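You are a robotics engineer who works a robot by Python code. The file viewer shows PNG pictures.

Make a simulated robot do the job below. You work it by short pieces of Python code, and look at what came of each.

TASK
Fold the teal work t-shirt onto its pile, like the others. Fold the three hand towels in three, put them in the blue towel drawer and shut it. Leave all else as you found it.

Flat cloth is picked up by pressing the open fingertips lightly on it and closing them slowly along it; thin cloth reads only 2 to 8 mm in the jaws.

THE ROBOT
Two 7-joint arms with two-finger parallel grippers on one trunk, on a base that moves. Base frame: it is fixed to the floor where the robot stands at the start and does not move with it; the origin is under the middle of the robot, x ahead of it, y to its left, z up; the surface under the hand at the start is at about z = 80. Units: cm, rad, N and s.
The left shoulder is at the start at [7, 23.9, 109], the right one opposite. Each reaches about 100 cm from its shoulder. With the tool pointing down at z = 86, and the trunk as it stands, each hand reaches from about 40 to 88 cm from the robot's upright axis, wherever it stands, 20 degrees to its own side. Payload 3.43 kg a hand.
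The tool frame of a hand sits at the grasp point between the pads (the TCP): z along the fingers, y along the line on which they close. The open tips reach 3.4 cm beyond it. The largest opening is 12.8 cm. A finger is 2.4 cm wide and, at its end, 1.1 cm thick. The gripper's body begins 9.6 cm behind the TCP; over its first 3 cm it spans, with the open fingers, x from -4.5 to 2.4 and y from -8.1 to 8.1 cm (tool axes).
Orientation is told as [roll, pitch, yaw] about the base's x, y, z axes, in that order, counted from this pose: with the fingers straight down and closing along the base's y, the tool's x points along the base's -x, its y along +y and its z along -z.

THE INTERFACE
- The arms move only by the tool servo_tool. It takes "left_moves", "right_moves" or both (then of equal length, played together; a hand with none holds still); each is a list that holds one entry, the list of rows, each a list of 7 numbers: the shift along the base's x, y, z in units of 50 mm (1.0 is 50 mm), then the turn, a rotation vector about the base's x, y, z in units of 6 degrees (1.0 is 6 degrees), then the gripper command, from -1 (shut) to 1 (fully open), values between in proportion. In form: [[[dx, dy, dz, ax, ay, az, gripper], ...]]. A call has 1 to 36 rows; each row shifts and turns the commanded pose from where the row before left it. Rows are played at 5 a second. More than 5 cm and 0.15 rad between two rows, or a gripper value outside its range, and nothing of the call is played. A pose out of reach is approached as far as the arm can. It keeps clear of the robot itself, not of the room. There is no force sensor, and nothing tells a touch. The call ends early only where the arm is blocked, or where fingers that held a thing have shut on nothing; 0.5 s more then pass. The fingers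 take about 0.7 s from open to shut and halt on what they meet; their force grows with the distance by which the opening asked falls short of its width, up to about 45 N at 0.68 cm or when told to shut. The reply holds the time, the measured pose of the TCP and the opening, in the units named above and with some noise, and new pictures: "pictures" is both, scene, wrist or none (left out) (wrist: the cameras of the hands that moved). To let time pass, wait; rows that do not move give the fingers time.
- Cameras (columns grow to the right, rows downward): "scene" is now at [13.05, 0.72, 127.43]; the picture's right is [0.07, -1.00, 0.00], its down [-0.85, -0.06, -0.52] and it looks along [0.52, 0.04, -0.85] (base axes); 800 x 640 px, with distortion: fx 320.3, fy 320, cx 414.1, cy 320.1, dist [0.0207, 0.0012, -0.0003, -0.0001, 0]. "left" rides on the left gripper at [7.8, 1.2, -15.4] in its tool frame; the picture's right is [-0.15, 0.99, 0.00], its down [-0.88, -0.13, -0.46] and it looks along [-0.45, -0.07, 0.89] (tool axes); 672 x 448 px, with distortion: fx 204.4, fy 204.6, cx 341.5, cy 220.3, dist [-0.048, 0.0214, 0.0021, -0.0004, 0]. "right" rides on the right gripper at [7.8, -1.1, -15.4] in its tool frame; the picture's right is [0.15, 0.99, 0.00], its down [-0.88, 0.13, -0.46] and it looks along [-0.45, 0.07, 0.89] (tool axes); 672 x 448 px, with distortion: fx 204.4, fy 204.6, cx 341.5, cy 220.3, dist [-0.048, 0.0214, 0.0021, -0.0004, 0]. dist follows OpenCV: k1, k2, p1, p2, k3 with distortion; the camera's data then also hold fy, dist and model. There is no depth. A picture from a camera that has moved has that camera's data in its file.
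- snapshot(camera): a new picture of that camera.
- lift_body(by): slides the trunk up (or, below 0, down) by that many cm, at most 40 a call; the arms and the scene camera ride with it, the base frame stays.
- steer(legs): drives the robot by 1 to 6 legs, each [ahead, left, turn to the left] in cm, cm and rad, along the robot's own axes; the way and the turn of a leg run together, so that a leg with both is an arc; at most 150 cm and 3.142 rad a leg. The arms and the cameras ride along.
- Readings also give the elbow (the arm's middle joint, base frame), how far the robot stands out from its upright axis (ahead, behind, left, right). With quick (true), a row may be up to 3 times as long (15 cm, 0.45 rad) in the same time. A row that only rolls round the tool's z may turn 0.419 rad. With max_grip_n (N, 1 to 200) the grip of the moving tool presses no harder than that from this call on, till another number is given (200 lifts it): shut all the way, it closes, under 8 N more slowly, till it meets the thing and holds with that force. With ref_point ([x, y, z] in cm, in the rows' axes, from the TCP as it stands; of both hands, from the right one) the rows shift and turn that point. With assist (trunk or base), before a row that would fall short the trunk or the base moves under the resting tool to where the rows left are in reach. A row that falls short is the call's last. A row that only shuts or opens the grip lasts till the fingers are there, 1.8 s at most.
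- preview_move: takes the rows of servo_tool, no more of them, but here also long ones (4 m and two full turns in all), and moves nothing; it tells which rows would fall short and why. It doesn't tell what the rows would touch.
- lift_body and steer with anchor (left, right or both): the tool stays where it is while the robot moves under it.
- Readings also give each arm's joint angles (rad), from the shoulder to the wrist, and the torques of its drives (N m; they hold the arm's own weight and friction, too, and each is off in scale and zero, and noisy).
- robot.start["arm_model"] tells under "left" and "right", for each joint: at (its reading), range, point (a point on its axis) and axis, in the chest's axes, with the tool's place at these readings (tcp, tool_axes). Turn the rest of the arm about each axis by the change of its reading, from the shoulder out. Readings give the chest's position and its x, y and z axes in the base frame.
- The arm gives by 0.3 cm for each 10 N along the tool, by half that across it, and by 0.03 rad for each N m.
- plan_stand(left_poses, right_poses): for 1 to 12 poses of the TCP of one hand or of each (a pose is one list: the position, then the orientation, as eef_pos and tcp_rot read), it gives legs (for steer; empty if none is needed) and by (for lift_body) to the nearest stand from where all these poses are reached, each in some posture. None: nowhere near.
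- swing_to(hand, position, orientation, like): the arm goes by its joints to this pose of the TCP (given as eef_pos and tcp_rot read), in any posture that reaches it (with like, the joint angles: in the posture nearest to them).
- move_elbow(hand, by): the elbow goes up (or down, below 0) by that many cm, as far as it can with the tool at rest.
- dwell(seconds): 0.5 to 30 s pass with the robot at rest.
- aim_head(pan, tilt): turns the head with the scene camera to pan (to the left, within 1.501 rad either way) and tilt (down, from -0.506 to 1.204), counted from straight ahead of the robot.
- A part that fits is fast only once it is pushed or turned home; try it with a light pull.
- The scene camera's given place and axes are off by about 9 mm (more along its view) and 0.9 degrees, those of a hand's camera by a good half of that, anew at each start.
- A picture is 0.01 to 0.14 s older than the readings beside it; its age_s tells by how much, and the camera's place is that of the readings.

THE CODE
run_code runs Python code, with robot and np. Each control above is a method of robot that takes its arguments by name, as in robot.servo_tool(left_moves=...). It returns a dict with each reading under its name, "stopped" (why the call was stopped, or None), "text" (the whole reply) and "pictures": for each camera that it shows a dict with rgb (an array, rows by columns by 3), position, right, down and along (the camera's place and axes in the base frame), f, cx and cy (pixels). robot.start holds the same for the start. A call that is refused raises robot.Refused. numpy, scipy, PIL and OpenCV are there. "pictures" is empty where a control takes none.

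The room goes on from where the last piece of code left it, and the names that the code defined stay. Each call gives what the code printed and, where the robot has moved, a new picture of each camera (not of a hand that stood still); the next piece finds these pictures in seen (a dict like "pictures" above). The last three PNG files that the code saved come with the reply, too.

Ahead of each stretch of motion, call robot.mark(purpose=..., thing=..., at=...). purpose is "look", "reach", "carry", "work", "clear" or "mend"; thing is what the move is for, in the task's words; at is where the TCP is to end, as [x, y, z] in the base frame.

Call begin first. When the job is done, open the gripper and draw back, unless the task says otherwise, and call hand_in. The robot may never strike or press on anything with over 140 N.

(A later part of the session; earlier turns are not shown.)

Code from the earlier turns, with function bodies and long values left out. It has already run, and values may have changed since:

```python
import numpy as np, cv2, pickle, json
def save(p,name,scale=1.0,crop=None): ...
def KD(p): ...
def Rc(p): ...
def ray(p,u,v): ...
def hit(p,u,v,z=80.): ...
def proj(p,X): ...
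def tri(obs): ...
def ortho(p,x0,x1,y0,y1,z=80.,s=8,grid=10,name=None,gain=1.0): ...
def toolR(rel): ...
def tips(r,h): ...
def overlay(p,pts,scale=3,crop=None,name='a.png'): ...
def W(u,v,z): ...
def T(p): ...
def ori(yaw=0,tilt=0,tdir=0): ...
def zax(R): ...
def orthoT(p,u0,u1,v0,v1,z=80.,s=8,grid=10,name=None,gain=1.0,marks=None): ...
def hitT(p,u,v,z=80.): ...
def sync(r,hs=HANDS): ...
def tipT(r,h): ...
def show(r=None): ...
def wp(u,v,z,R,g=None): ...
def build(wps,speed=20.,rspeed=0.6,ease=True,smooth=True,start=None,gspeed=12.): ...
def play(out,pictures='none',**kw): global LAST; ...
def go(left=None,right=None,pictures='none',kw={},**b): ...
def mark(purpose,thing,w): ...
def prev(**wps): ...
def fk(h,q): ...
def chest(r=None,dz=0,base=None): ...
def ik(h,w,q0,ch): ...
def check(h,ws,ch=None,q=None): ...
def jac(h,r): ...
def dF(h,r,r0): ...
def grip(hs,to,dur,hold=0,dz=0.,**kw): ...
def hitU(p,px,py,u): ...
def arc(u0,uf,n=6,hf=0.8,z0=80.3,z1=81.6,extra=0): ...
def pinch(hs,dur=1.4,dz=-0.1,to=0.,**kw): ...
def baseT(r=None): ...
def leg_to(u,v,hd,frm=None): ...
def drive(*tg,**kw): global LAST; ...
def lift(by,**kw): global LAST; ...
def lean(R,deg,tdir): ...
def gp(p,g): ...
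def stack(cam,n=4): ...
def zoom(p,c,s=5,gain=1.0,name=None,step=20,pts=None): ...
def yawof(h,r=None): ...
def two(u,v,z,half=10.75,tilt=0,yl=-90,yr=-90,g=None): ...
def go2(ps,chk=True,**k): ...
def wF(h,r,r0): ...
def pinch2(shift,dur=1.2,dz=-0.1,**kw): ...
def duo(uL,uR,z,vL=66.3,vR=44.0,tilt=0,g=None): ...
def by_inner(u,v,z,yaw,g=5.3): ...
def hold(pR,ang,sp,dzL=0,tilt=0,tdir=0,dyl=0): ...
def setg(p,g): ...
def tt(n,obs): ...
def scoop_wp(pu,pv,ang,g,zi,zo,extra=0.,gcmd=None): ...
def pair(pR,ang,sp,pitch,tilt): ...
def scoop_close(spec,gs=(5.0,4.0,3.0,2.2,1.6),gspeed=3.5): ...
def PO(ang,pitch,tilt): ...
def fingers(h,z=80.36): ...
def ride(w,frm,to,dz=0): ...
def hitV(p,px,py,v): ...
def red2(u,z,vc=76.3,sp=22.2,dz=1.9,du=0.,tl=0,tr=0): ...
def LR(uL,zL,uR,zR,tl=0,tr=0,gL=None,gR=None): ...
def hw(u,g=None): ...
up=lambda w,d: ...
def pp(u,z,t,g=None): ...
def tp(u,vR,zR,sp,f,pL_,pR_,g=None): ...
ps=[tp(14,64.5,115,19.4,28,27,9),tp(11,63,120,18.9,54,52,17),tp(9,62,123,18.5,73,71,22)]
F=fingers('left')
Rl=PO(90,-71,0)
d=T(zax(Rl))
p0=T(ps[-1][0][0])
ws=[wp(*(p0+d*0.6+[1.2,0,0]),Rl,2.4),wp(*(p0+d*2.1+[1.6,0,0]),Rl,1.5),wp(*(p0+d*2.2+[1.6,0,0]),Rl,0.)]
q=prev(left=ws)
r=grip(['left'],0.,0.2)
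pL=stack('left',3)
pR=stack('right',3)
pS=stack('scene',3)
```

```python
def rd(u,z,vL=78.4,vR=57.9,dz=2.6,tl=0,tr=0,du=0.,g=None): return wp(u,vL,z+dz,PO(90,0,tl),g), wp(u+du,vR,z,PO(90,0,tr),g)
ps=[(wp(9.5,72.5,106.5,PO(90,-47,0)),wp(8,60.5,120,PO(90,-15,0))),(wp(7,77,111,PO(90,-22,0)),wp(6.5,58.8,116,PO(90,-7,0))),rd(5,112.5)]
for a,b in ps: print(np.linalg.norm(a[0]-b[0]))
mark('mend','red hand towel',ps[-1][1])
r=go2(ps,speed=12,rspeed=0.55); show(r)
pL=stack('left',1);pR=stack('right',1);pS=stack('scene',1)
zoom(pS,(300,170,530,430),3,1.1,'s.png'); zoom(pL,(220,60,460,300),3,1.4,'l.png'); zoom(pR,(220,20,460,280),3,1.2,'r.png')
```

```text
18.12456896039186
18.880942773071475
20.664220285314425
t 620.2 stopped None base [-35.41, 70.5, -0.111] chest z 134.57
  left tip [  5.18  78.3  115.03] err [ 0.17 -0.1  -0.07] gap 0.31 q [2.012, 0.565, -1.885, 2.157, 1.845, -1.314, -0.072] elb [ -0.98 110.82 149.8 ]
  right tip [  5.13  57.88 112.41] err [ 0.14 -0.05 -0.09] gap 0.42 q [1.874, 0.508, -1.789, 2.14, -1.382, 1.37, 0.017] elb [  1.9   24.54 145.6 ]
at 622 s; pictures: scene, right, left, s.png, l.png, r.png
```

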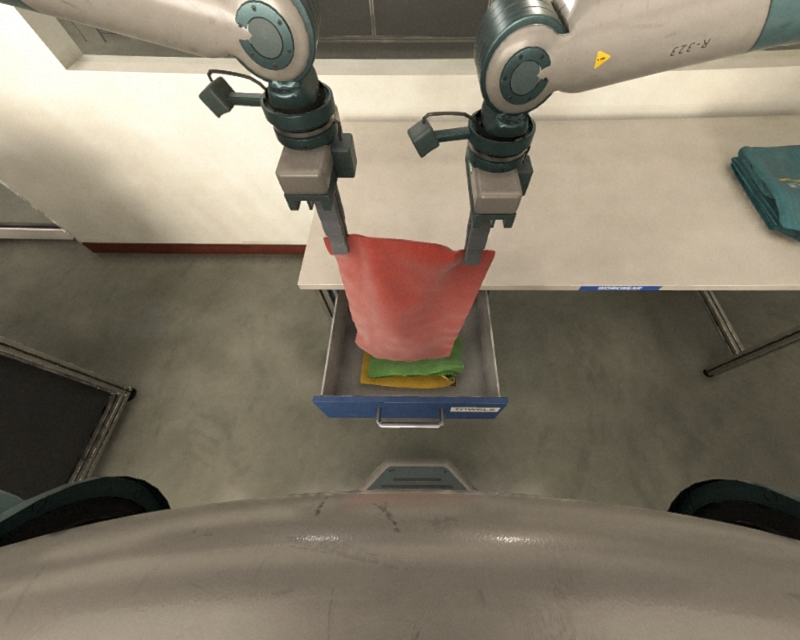

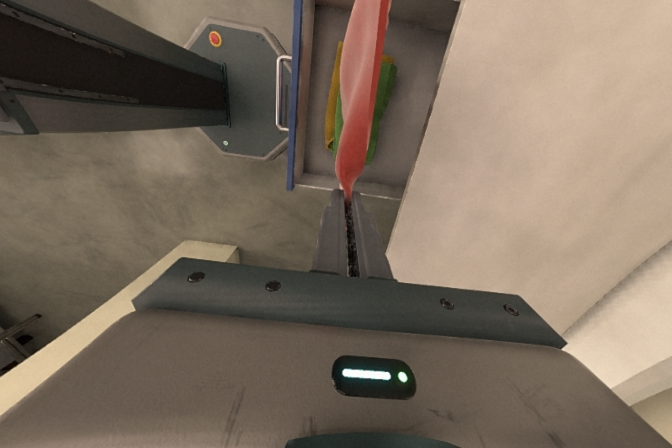

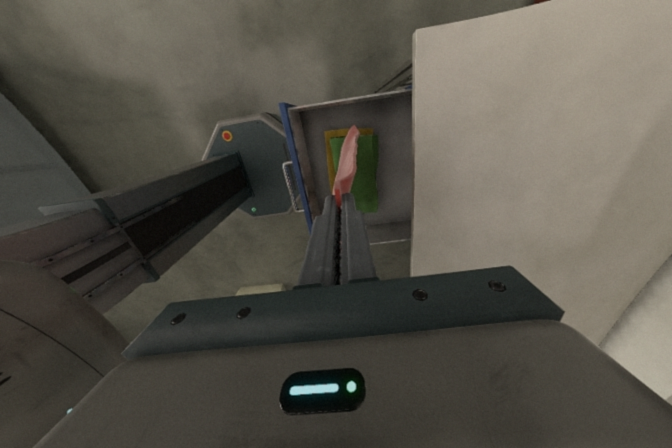

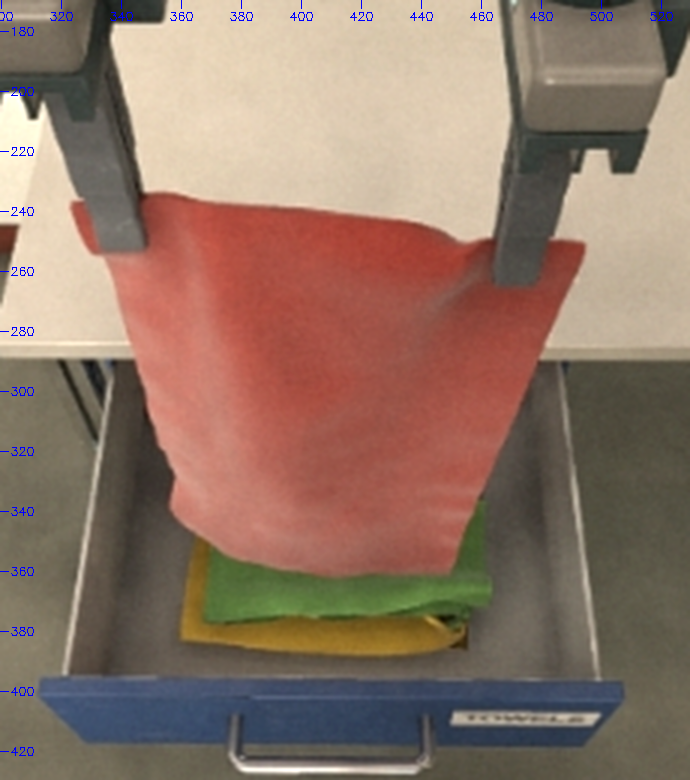

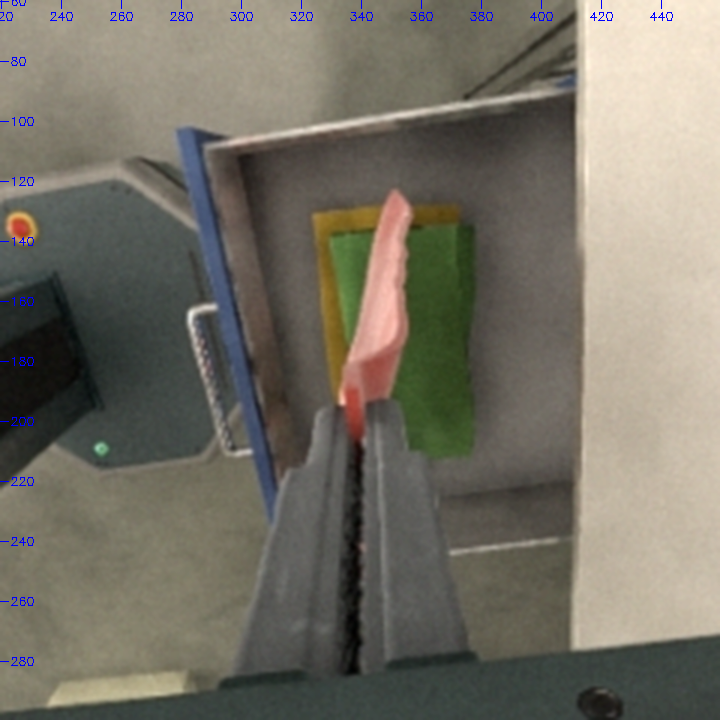

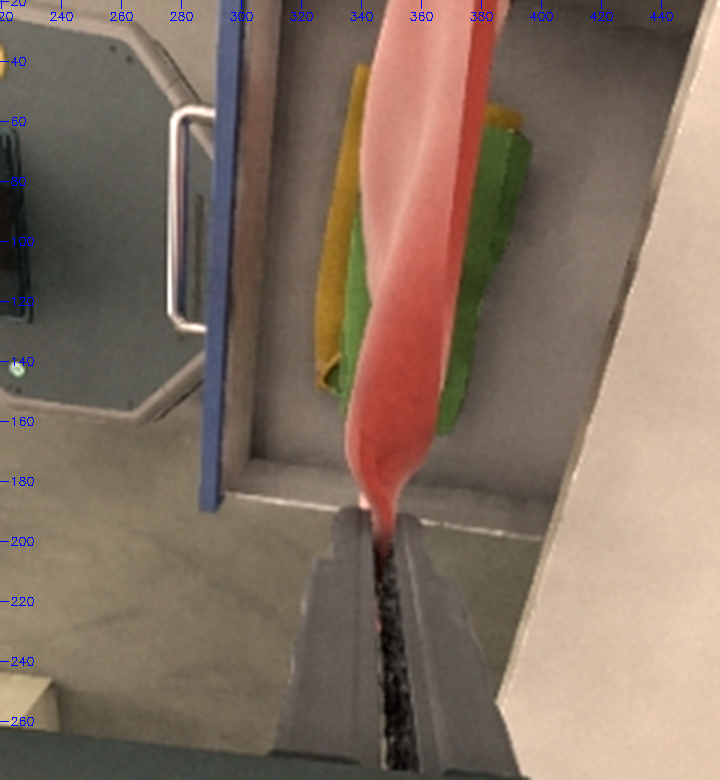

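```python
pL=stack('left',1);pR=stack('right',1);pS=stack('scene',1)
zoom(pS,(340,300,480,400),7,1.1,'s.png',step=10); zoom(pL,(310,100,390,220),8,1.4,'l.png',step=10)
tt('left bottom',[(pL,351,123),(pS,357,340)])
for px in [(357,340),(380,356),(410,361),(450,360)]: print(px,[hitU(pS,*px,u) for u in (3.5,5,6.5)])
for px in [(324,237),(494,251),(400,239)]: print(px,hitU(pS,*px,5.1))
```

```text
left bottom [ 9.09 83.3  72.61] [0.94, 0.94]
(357, 340) [array([ 3.5 , 80.03, 84.96]), array([ 5.  , 80.64, 81.89]), array([ 6.5 , 81.24, 78.82])]
(380, 356) [array([ 3.5 , 75.5 , 75.47]), array([ 5.  , 75.9 , 71.97]), array([ 6.5 , 76.31, 68.47])]
(410, 361) [array([ 3.5 , 67.71, 72.07]), array([ 5.  , 67.76, 68.42]), array([ 6.5 , 67.81, 64.77])]
(450, 360) [array([ 3.5 , 56.98, 72.8 ]), array([ 5.  , 56.55, 69.18]), array([ 6.5 , 56.11, 65.56])]
(324, 237) [  5.1   80.16 116.94]
(494, 251) [  5.1   53.92 113.89]
(400, 239) [  5.1   68.75 116.56]
at 624 s; pictures: s.png, l.png
```

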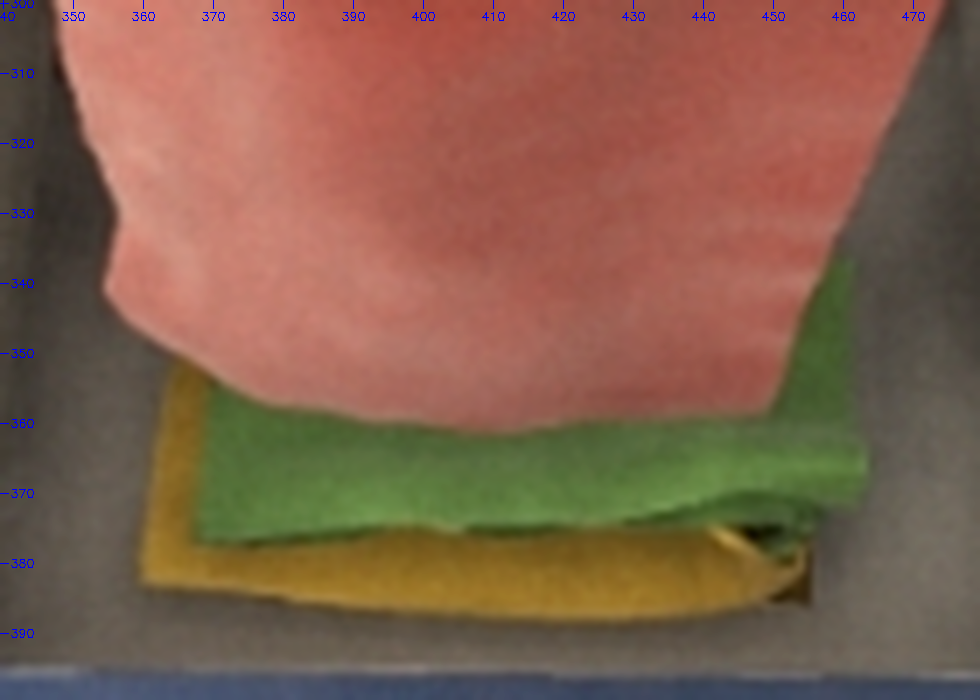

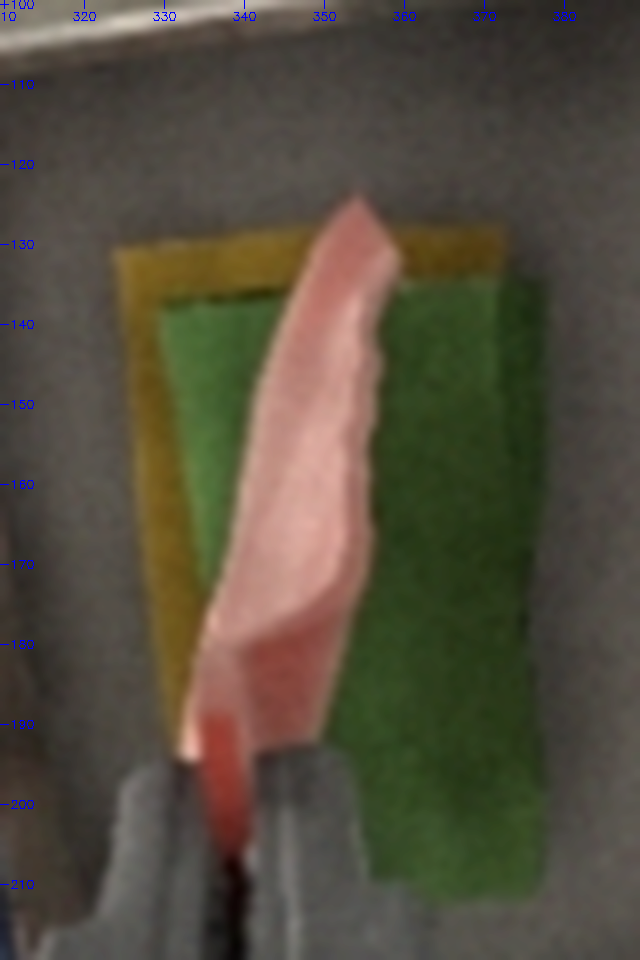

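```python
def rd(u,z,vL=78.4,vR=57.1,dz=1.2,tl=0,tr=0,du=0.,g=None): return wp(u,vL,z+dz,PO(90,0,tl),g), wp(u+du,vR,z,PO(90,0,tr),g)
ps=[rd(-0.5,110.8),rd(-3.5,108.0),rd(0,106.7),rd(3.5,105.6),rd(7.5,103.3),rd(12,99.0),rd(16.5,94.5)]
mark('work','red hand towel',ps[-1][1])
r=go2(ps,speed=[7,5,5,7,9,10,10]); show(r)
pL=stack('left',2);pR=stack('right',2);pS=stack('scene',2)
zoom(pS,(330,250,500,410),6,1.1,'s.png',step=10); zoom(pL,(230,90,400,260),6,1.5,'l.png',step=10); zoom(pR,(240,0,420,220),5,1.2,'r.png')
```

```text
t 629.3 stopped None base [-35.41, 70.5, -0.111] chest z 134.49
  left tip [16.65 78.29 95.6 ] err [ 0.14 -0.11 -0.1 ] gap 0.31 q [1.681, 0.449, -2.054, 1.758, 1.588, -1.121, -0.29] elb [  4.2  106.55 137.4 ]
  right tip [16.64 57.03 94.39] err [ 0.14 -0.1  -0.11] gap 0.42 q [1.583, 0.433, -1.943, 1.728, -1.62, 1.204, -0.265] elb [  4.61  27.45 133.8 ]
at 630 s; pictures: scene, right, left, s.png, l.png, r.png
```

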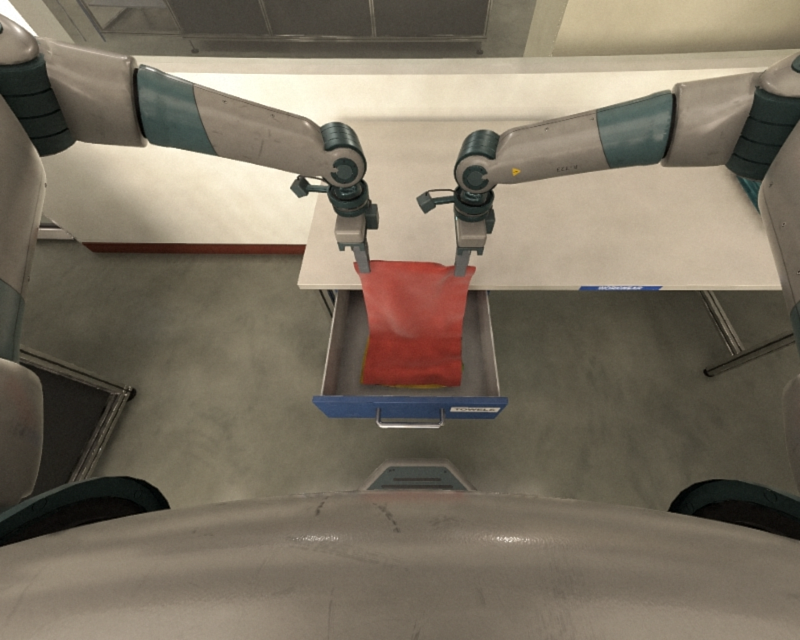

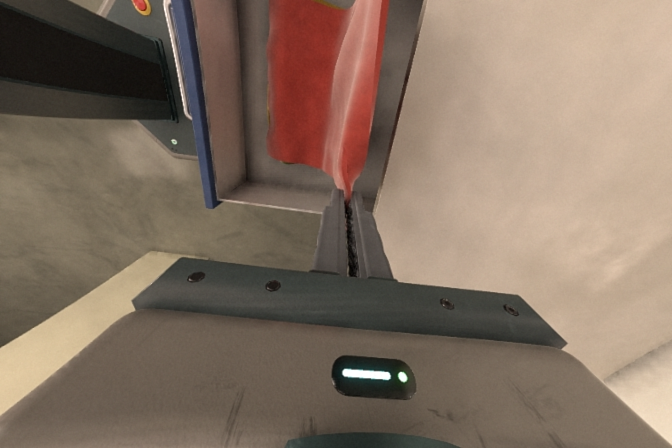

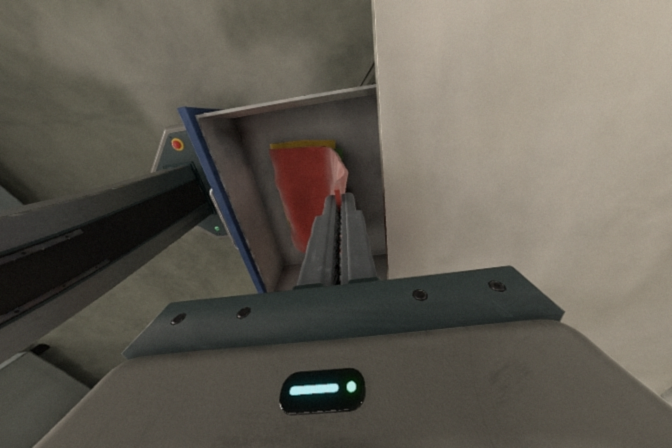

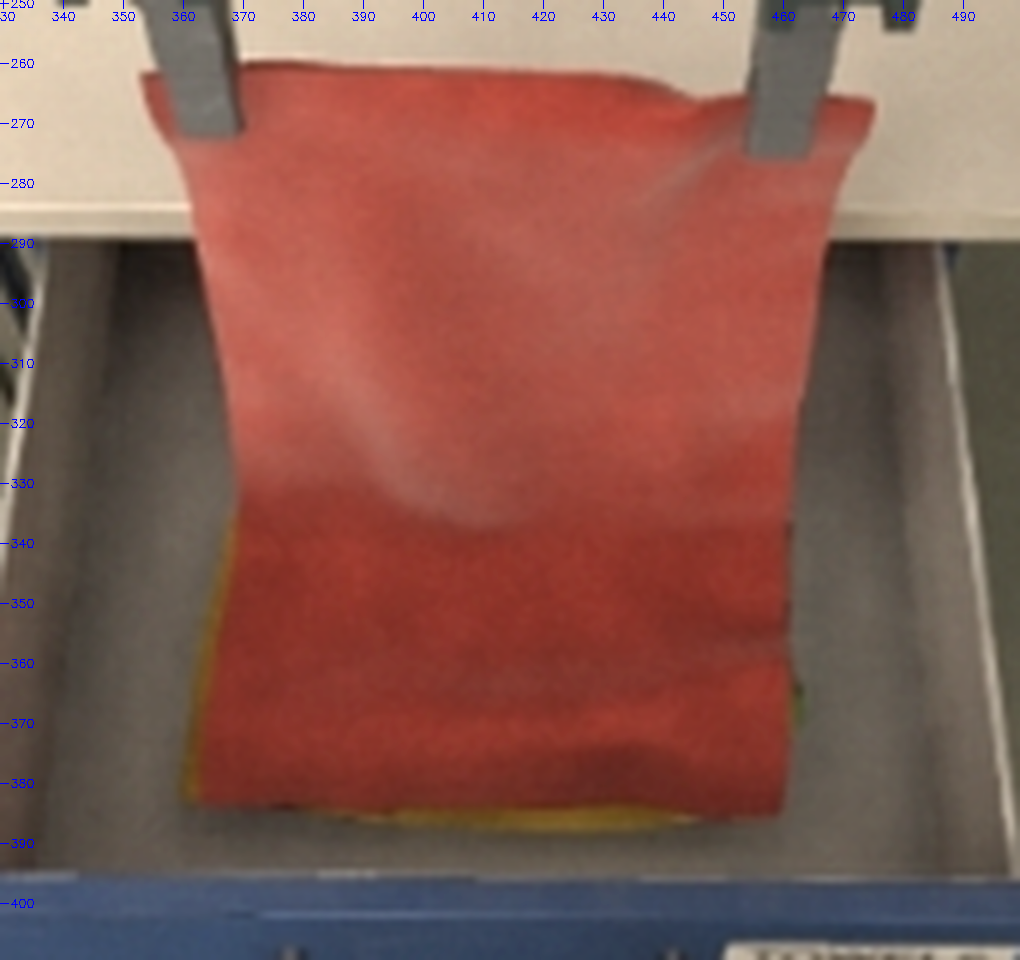

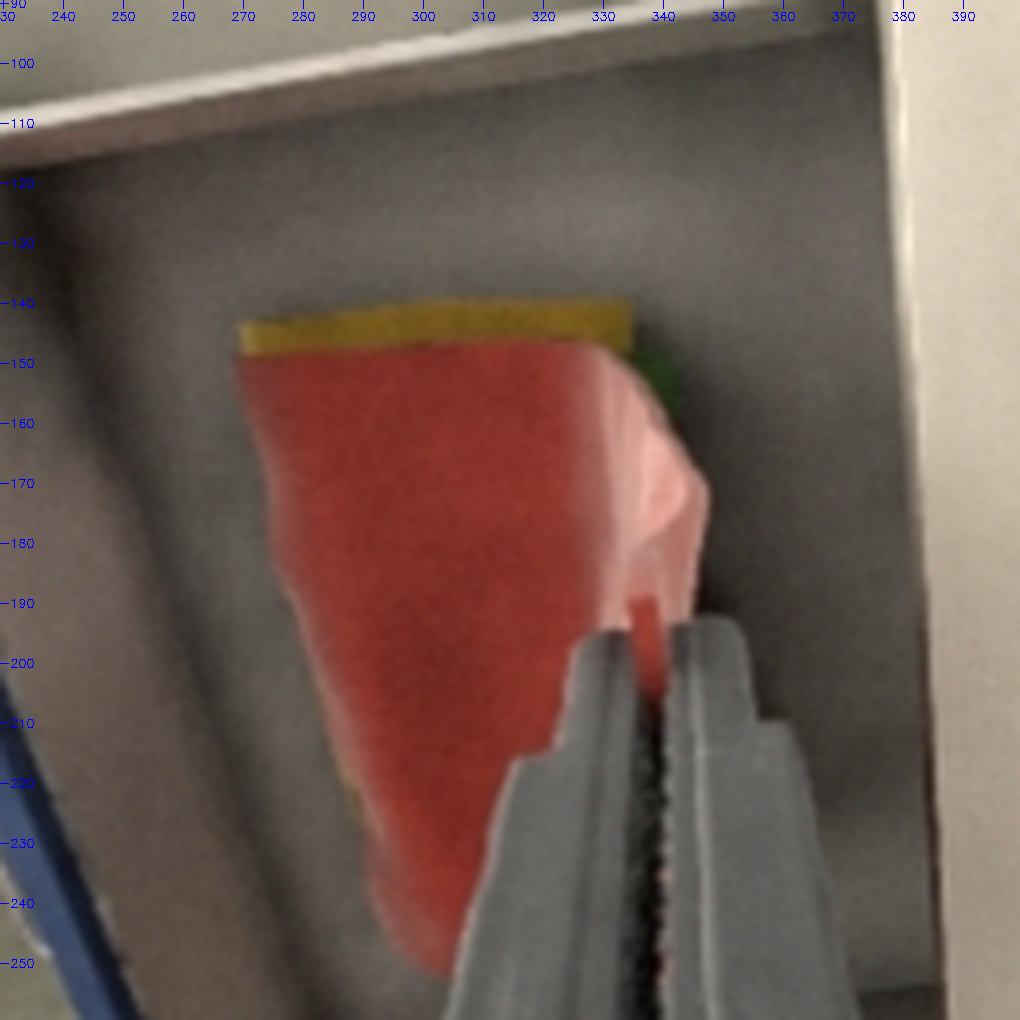

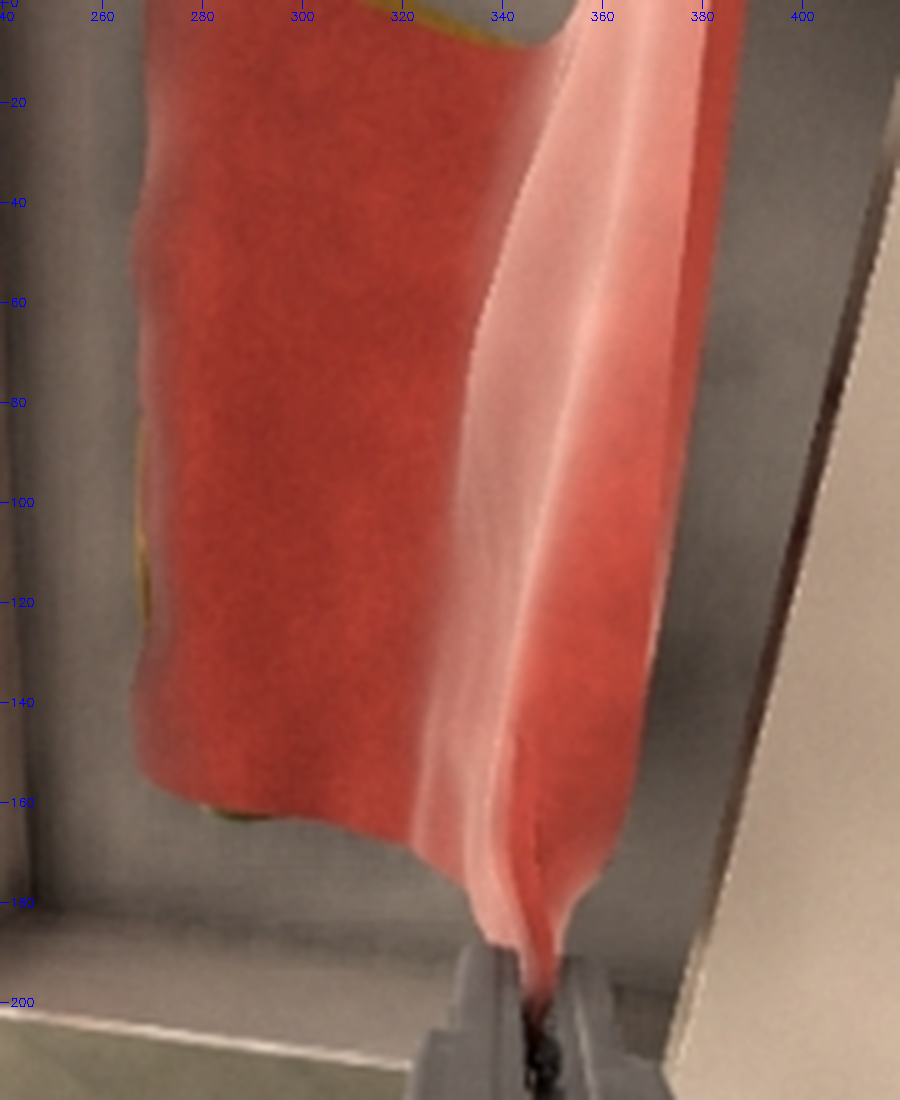

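```python
tt('hem L',[(pL,268.5,149),(pS,363,383)]); tt('hem R',[(pR,268,152),(pS,460,385.5)]); tt('bend L',[(pL,329,147),(pS,369.5,331)]); tt('bend R',[(pR,322,169),(pS,461,336)])
ps=[rd(12.4,92.0),rd(8.4,87.9),rd(4.4,83.9),rd(0.6,79.6)]
mark('work','red hand towel',ps[-1][1])
r=go2(ps,speed=10); show(r)
pL=stack('left',2);pR=stack('right',2);pS=stack('scene',2)
zoom(pS,(330,270,500,410),6,1.1,'s.png',step=10); zoom(pL,(280,100,470,280),5,1.6,'l.png',step=10); zoom(pR,(290,0,500,240),4,1.3,'r.png')
```

```text
hem L [-0.13 81.53 64.17] [0.36, 0.36]
hem R [-0.52 54.18 63.23] [0.77, 0.77]
bend L [14.44 80.23 68.22] [0.41, 0.41]
bend R [12.93 53.31 68.08] [0.55, 0.55]
t 633.4 stopped None base [-35.41, 70.5, -0.111] chest z 134.54
  left tip [ 0.76 78.33 80.73] err [ 0.15 -0.07 -0.07] gap 0.31 q [1.412, 0.445, -2.204, 2.039, 1.061, -1.037, 0.213] elb [  3.4  106.56 126.4 ]
  right tip [ 0.78 57.06 79.42] err [ 0.18 -0.07 -0.18] gap 0.42 q [1.318, 0.428, -2.107, 1.991, -2.094, 1.112, 0.185] elb [  2.9   27.46 122.9 ]
at 633 s; pictures: scene, right, left, s.png, l.png, r.png
```

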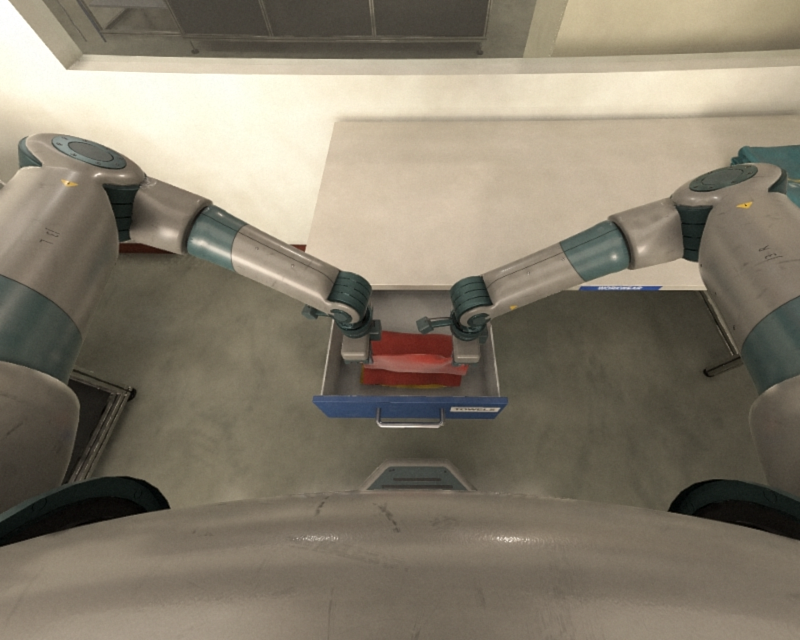

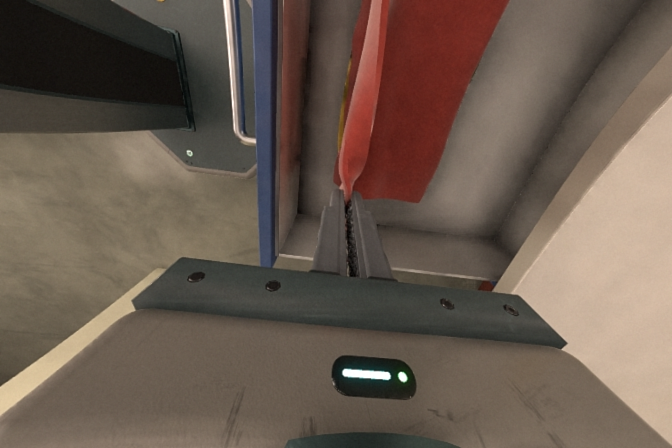

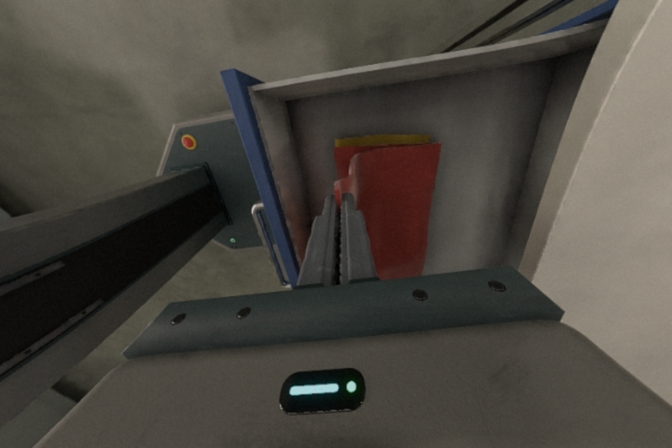

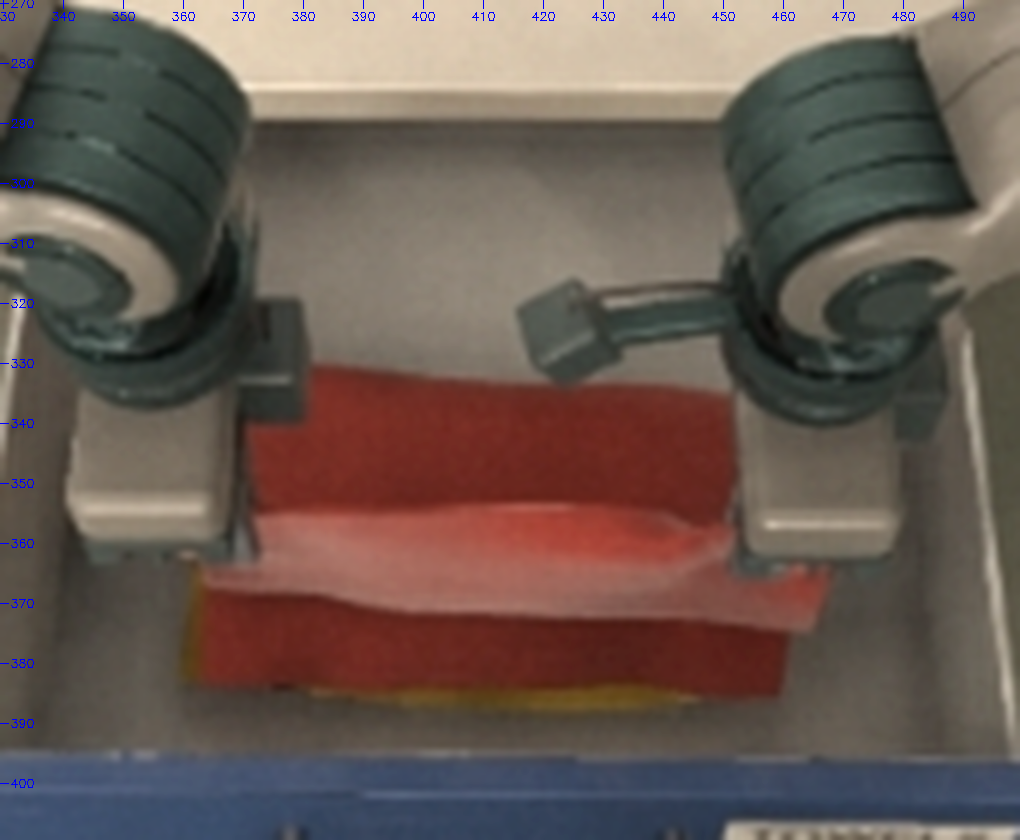

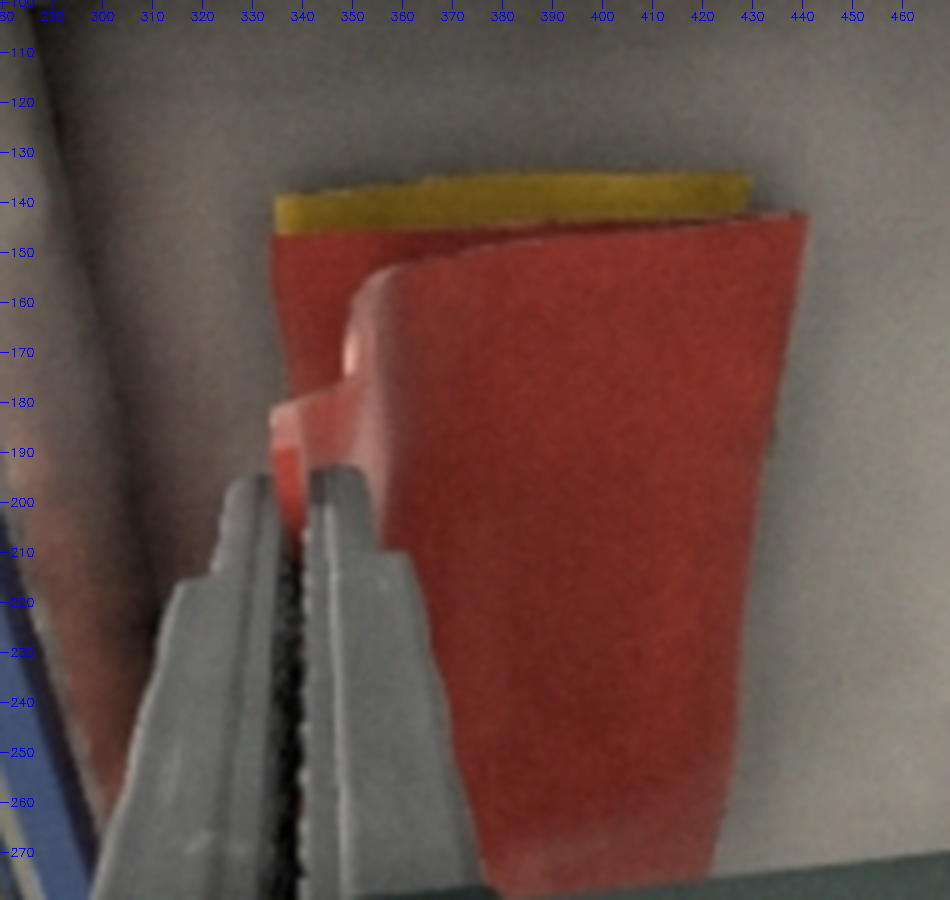

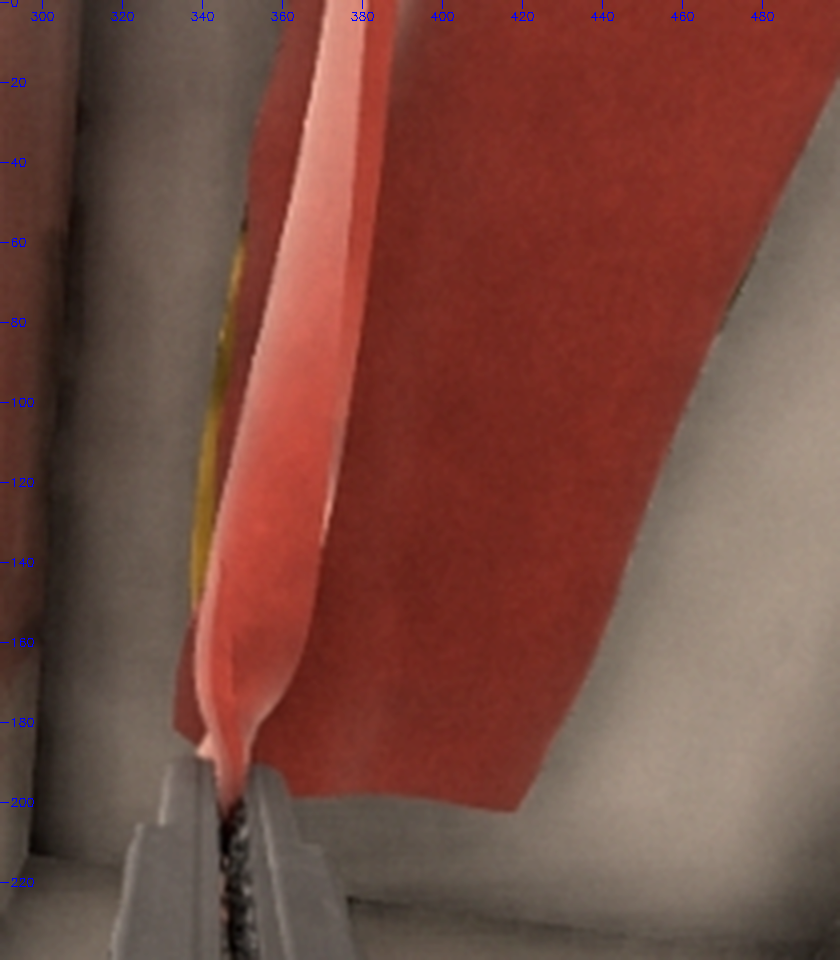

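```python
for z in (64.5,65.5,66.5):
    print(z,'foldL',hitT(pL,441,143,z),'foldR',hitT(pR,418,202,z),'fold mid',hitT(pR,465,90,z),hitT(pS,415,333,z),hitT(pS,383,330.5,z))
print('Ledge',[hitV(pL,*q,80.3) for q in [(441,143),(400,146),(370,150),(357,153),(350,163)]])
tt('near bend L',[(pL,353,156),(pS,363,367.5)]); tt('near bend R',[(pR,358,196),(pS,465,374.5)])
for u in (1,2,3): print(u,hitU(pS,415,371.5,u),hitU(pS,363,367.5,u),hitU(pS,465,374.5,u))
```

```text
64.5 foldL [17.46 80.03 64.5 ] foldR [15.19 53.33 64.5 ] fold mid [16.67 70.92 64.5 ] [15.9  66.32 64.5 ] [16.77 76.28 64.5 ]
65.5 foldL [17.01 80.21 65.5 ] foldR [14.73 53.67 65.5 ] fold mid [16.17 70.73 65.5 ] [15.38 66.33 65.5 ] [16.24 76.17 65.5 ]
66.5 foldL [16.57 80.38 66.5 ] foldR [14.28 54.   66.5 ] fold mid [15.67 70.55 66.5 ] [14.87 66.33 66.5 ] [15.71 76.06 66.5 ]
Ledge [array([16.78, 80.3 , 66.04]), array([11.02, 80.3 , 63.48]), array([ 5.98, 80.3 , 63.12]), array([ 3.67, 80.3 , 64.19]), array([ 2.22, 80.3 , 71.25])]
near bend L [ 2.81 80.76 68.98] [0.0, 0.0]
near bend R [ 5.26 50.49 57.16] [0.23, 0.23]
1 [ 1.   66.35 70.71] [ 1.   79.97 73.65] [ 1.   52.55 68.42]
2 [ 2.   66.34 68.03] [ 2.   80.4  71.07] [ 2.   52.09 65.67]
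3 [ 3.   66.33 65.36] [ 3.   80.84 68.49] [ 3.   51.63 62.92]
at 633 s; pictures: none, as the robot has not moved
```

```python
vL,vR=78.3,57.2
ps=[LR(0.6,79.5,0.5,78.0),LR(4.3,77.8,3.7,76.4,2,3),LR(8.2,75.0,7.0,73.9,5,8),LR(11.5,71.7,9.8,70.9,8,13),LR(12.3,69.0,10.3,68.6,8,13)]
mark('work','red hand towel',ps[-1][1])
r=go2(ps,speed=[6,9,9,9,6]); show(r)
pL=stack('left',2);pR=stack('right',2);pS=stack('scene',2)
zoom(pS,(330,270,500,410),6,1.1,'s.png',step=10); zoom(pL,(220,110,420,290),5,1.7,'l.png',step=10); zoom(pR,(220,0,450,260),4,1.3,'r.png')
```

```text
t 636.6 stopped None base [-35.41, 70.5, -0.111] chest z 134.55
  left tip [12.49 78.2  68.86] err [ 0.18 -0.12 -0.14] gap 0.31 q [1.216, 0.284, -2.135, 1.279, 1.525, -0.916, -0.503] elb [  3.09  99.99 118.4 ]
  right tip [10.45 57.2  68.46] err [ 0.14 -0.02 -0.13] gap 0.42 q [1.154, 0.26, -2.037, 1.225, -1.587, 1.021, -0.552] elb [  2.35  34.45 116.2 ]
at 637 s; pictures: scene, right, left, s.png, l.png, r.png
```

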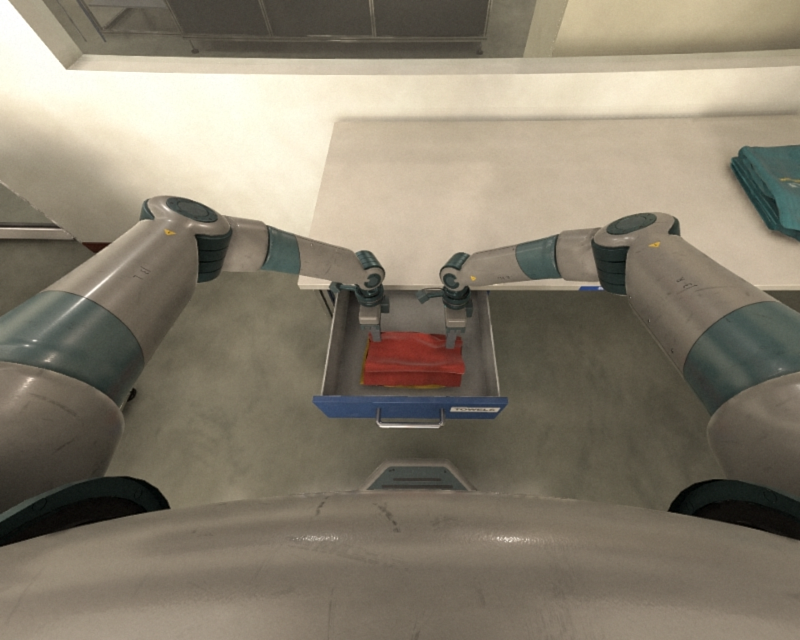

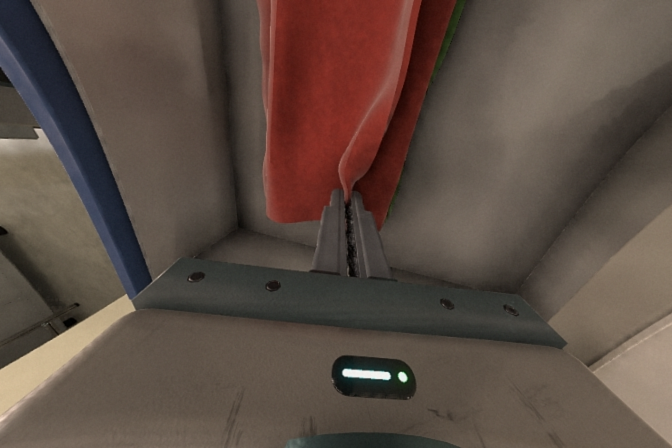

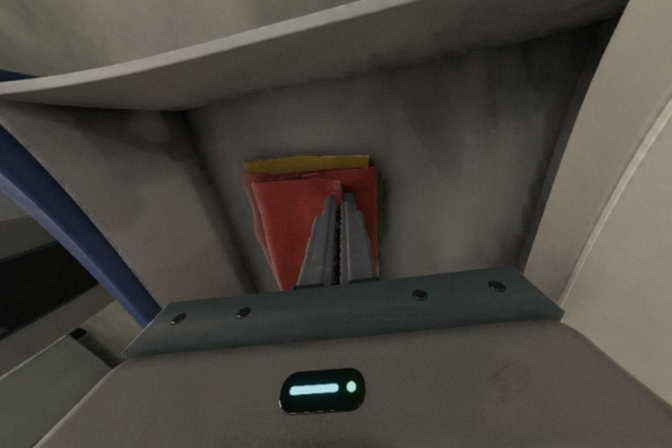

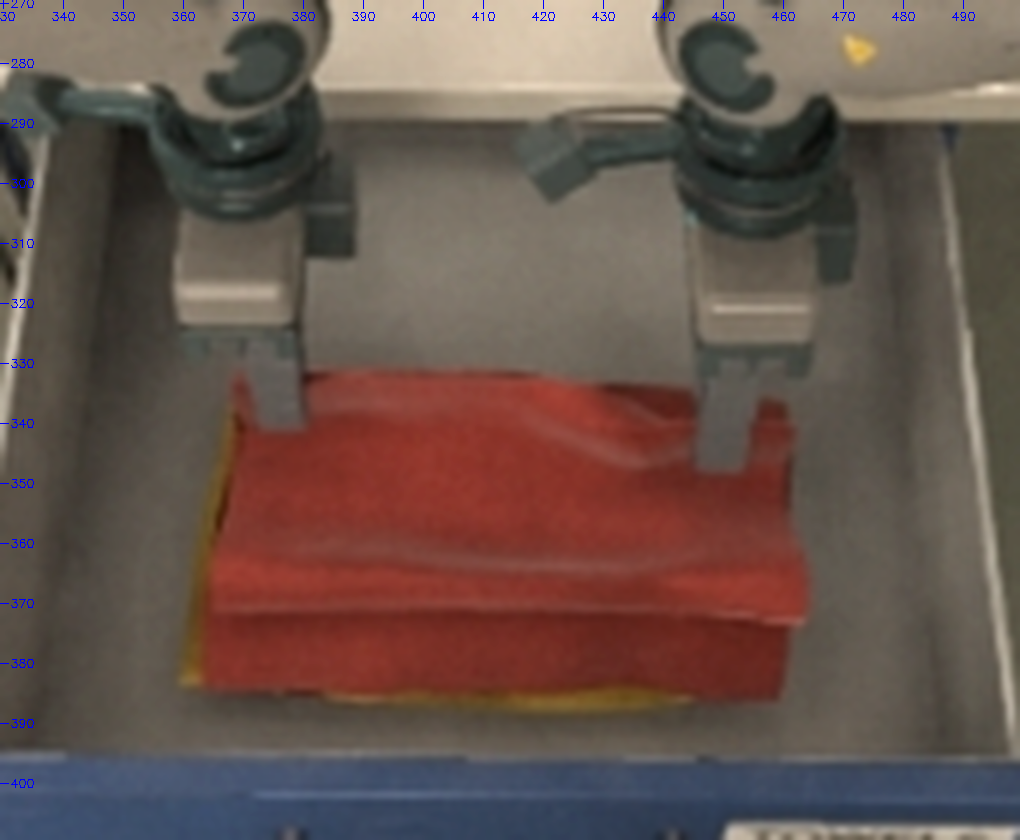

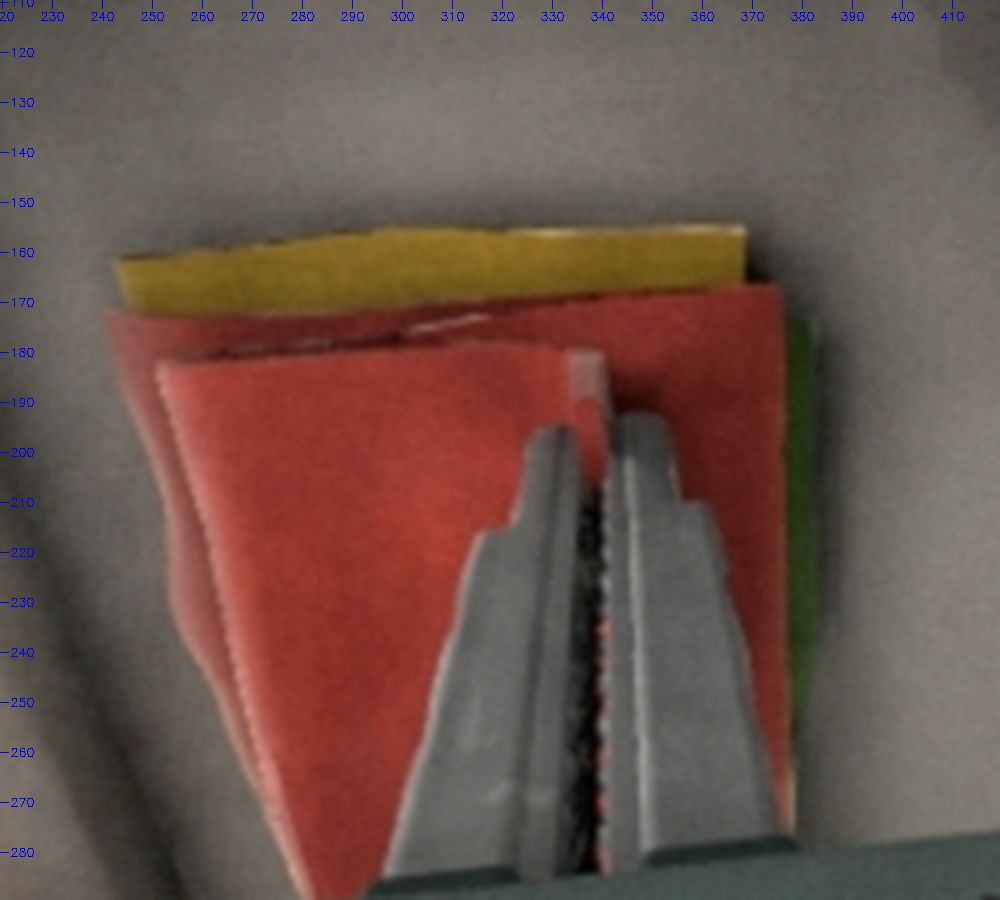

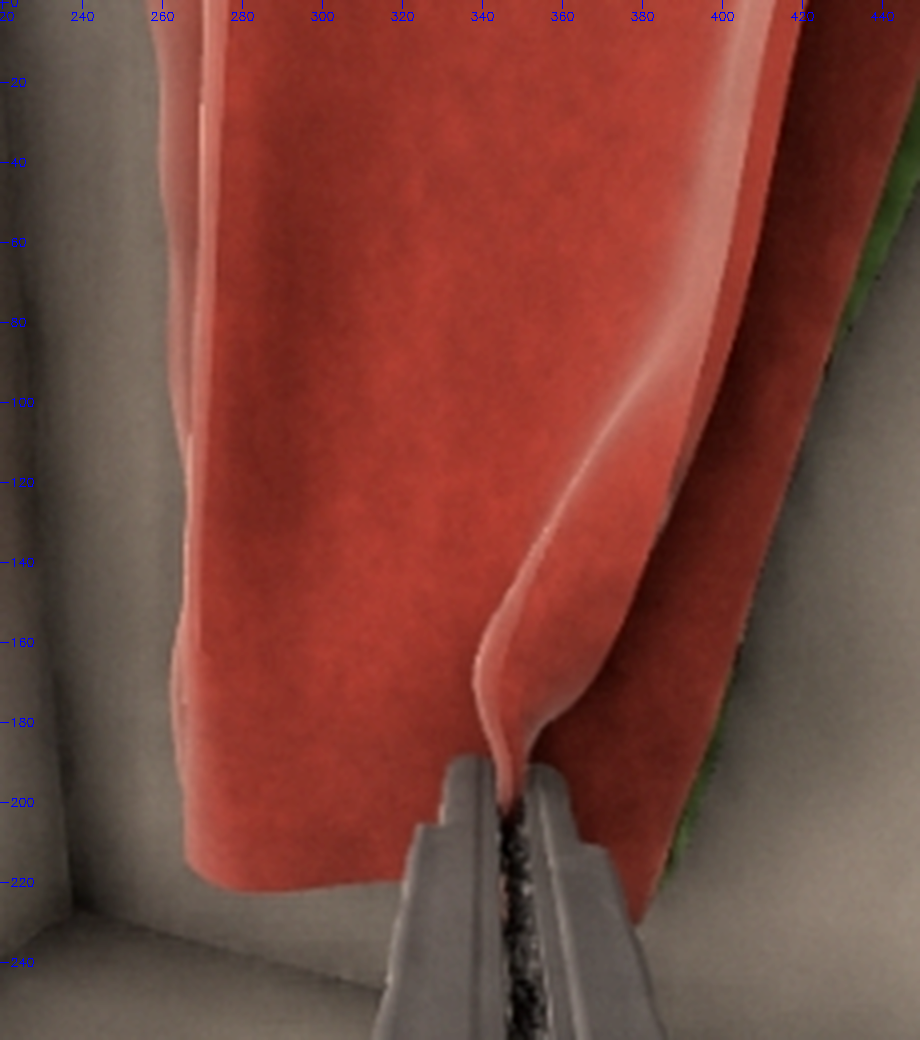

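```python
tt('near fold L',[(pL,252,183),(pS,365,371)]); tt('near fold R',[(pR,266,215),(pS,463.5,373)]); tt('far fold L',[(pL,376,167),(pS,372,329.5)]); tt('far fold R',[(pR,380,230),(pS,460,336.5)])
ps=[LR(13.2,69.6,11.8,69.2,5,9,5.6,5.6)]
mark('clear','red hand towel',LR(13,82,13,82)[1])
r=go2(ps,speed=4,gspeed=9); r=grip(['left','right'],5.6,0.2)
r=go2([LR(13.8,71.6,13.3,71.2,4,6),LR(13,82,13,82,0,0)],speed=[5,14]); show(r)
pL=stack('left',2);pR=stack('right',2);pS=stack('scene',3)
zoom(pS,(330,290,500,410),6,1.1,'s.png',step=10); zoom(pL,(220,110,420,290),5,1.7,'l.png',step=10); zoom(pR,(220,0,450,260),4,1.3,'r.png')
```

```text
near fold L [ 2.49 80.7  66.93] [0.27, 0.27]
near fold R [ 1.72 52.98 67.39] [0.24, 0.24]
far fold L [16.47 80.11 64.99] [0.61, 0.61]
far fold R [15.34 52.36 63.01] [0.16, 0.16]
t 640.8 stopped None base [-35.41, 70.5, -0.111] chest z 134.53
  left tip [13.19 78.2  81.85] err [ 0.19 -0.12 -0.15] gap 5.61 q [1.48, 0.391, -2.171, 1.693, 1.381, -0.955, -0.187] elb [  4.73 104.39 129.  ]
  right tip [13.13 57.13 81.86] err [ 0.12 -0.09 -0.14] gap 5.54 q [1.414, 0.384, -2.065, 1.681, -1.812, 1.042, -0.169] elb [  4.52  29.25 126.7 ]
at 641 s; pictures: scene, right, left, s.png, l.png, r.png
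```

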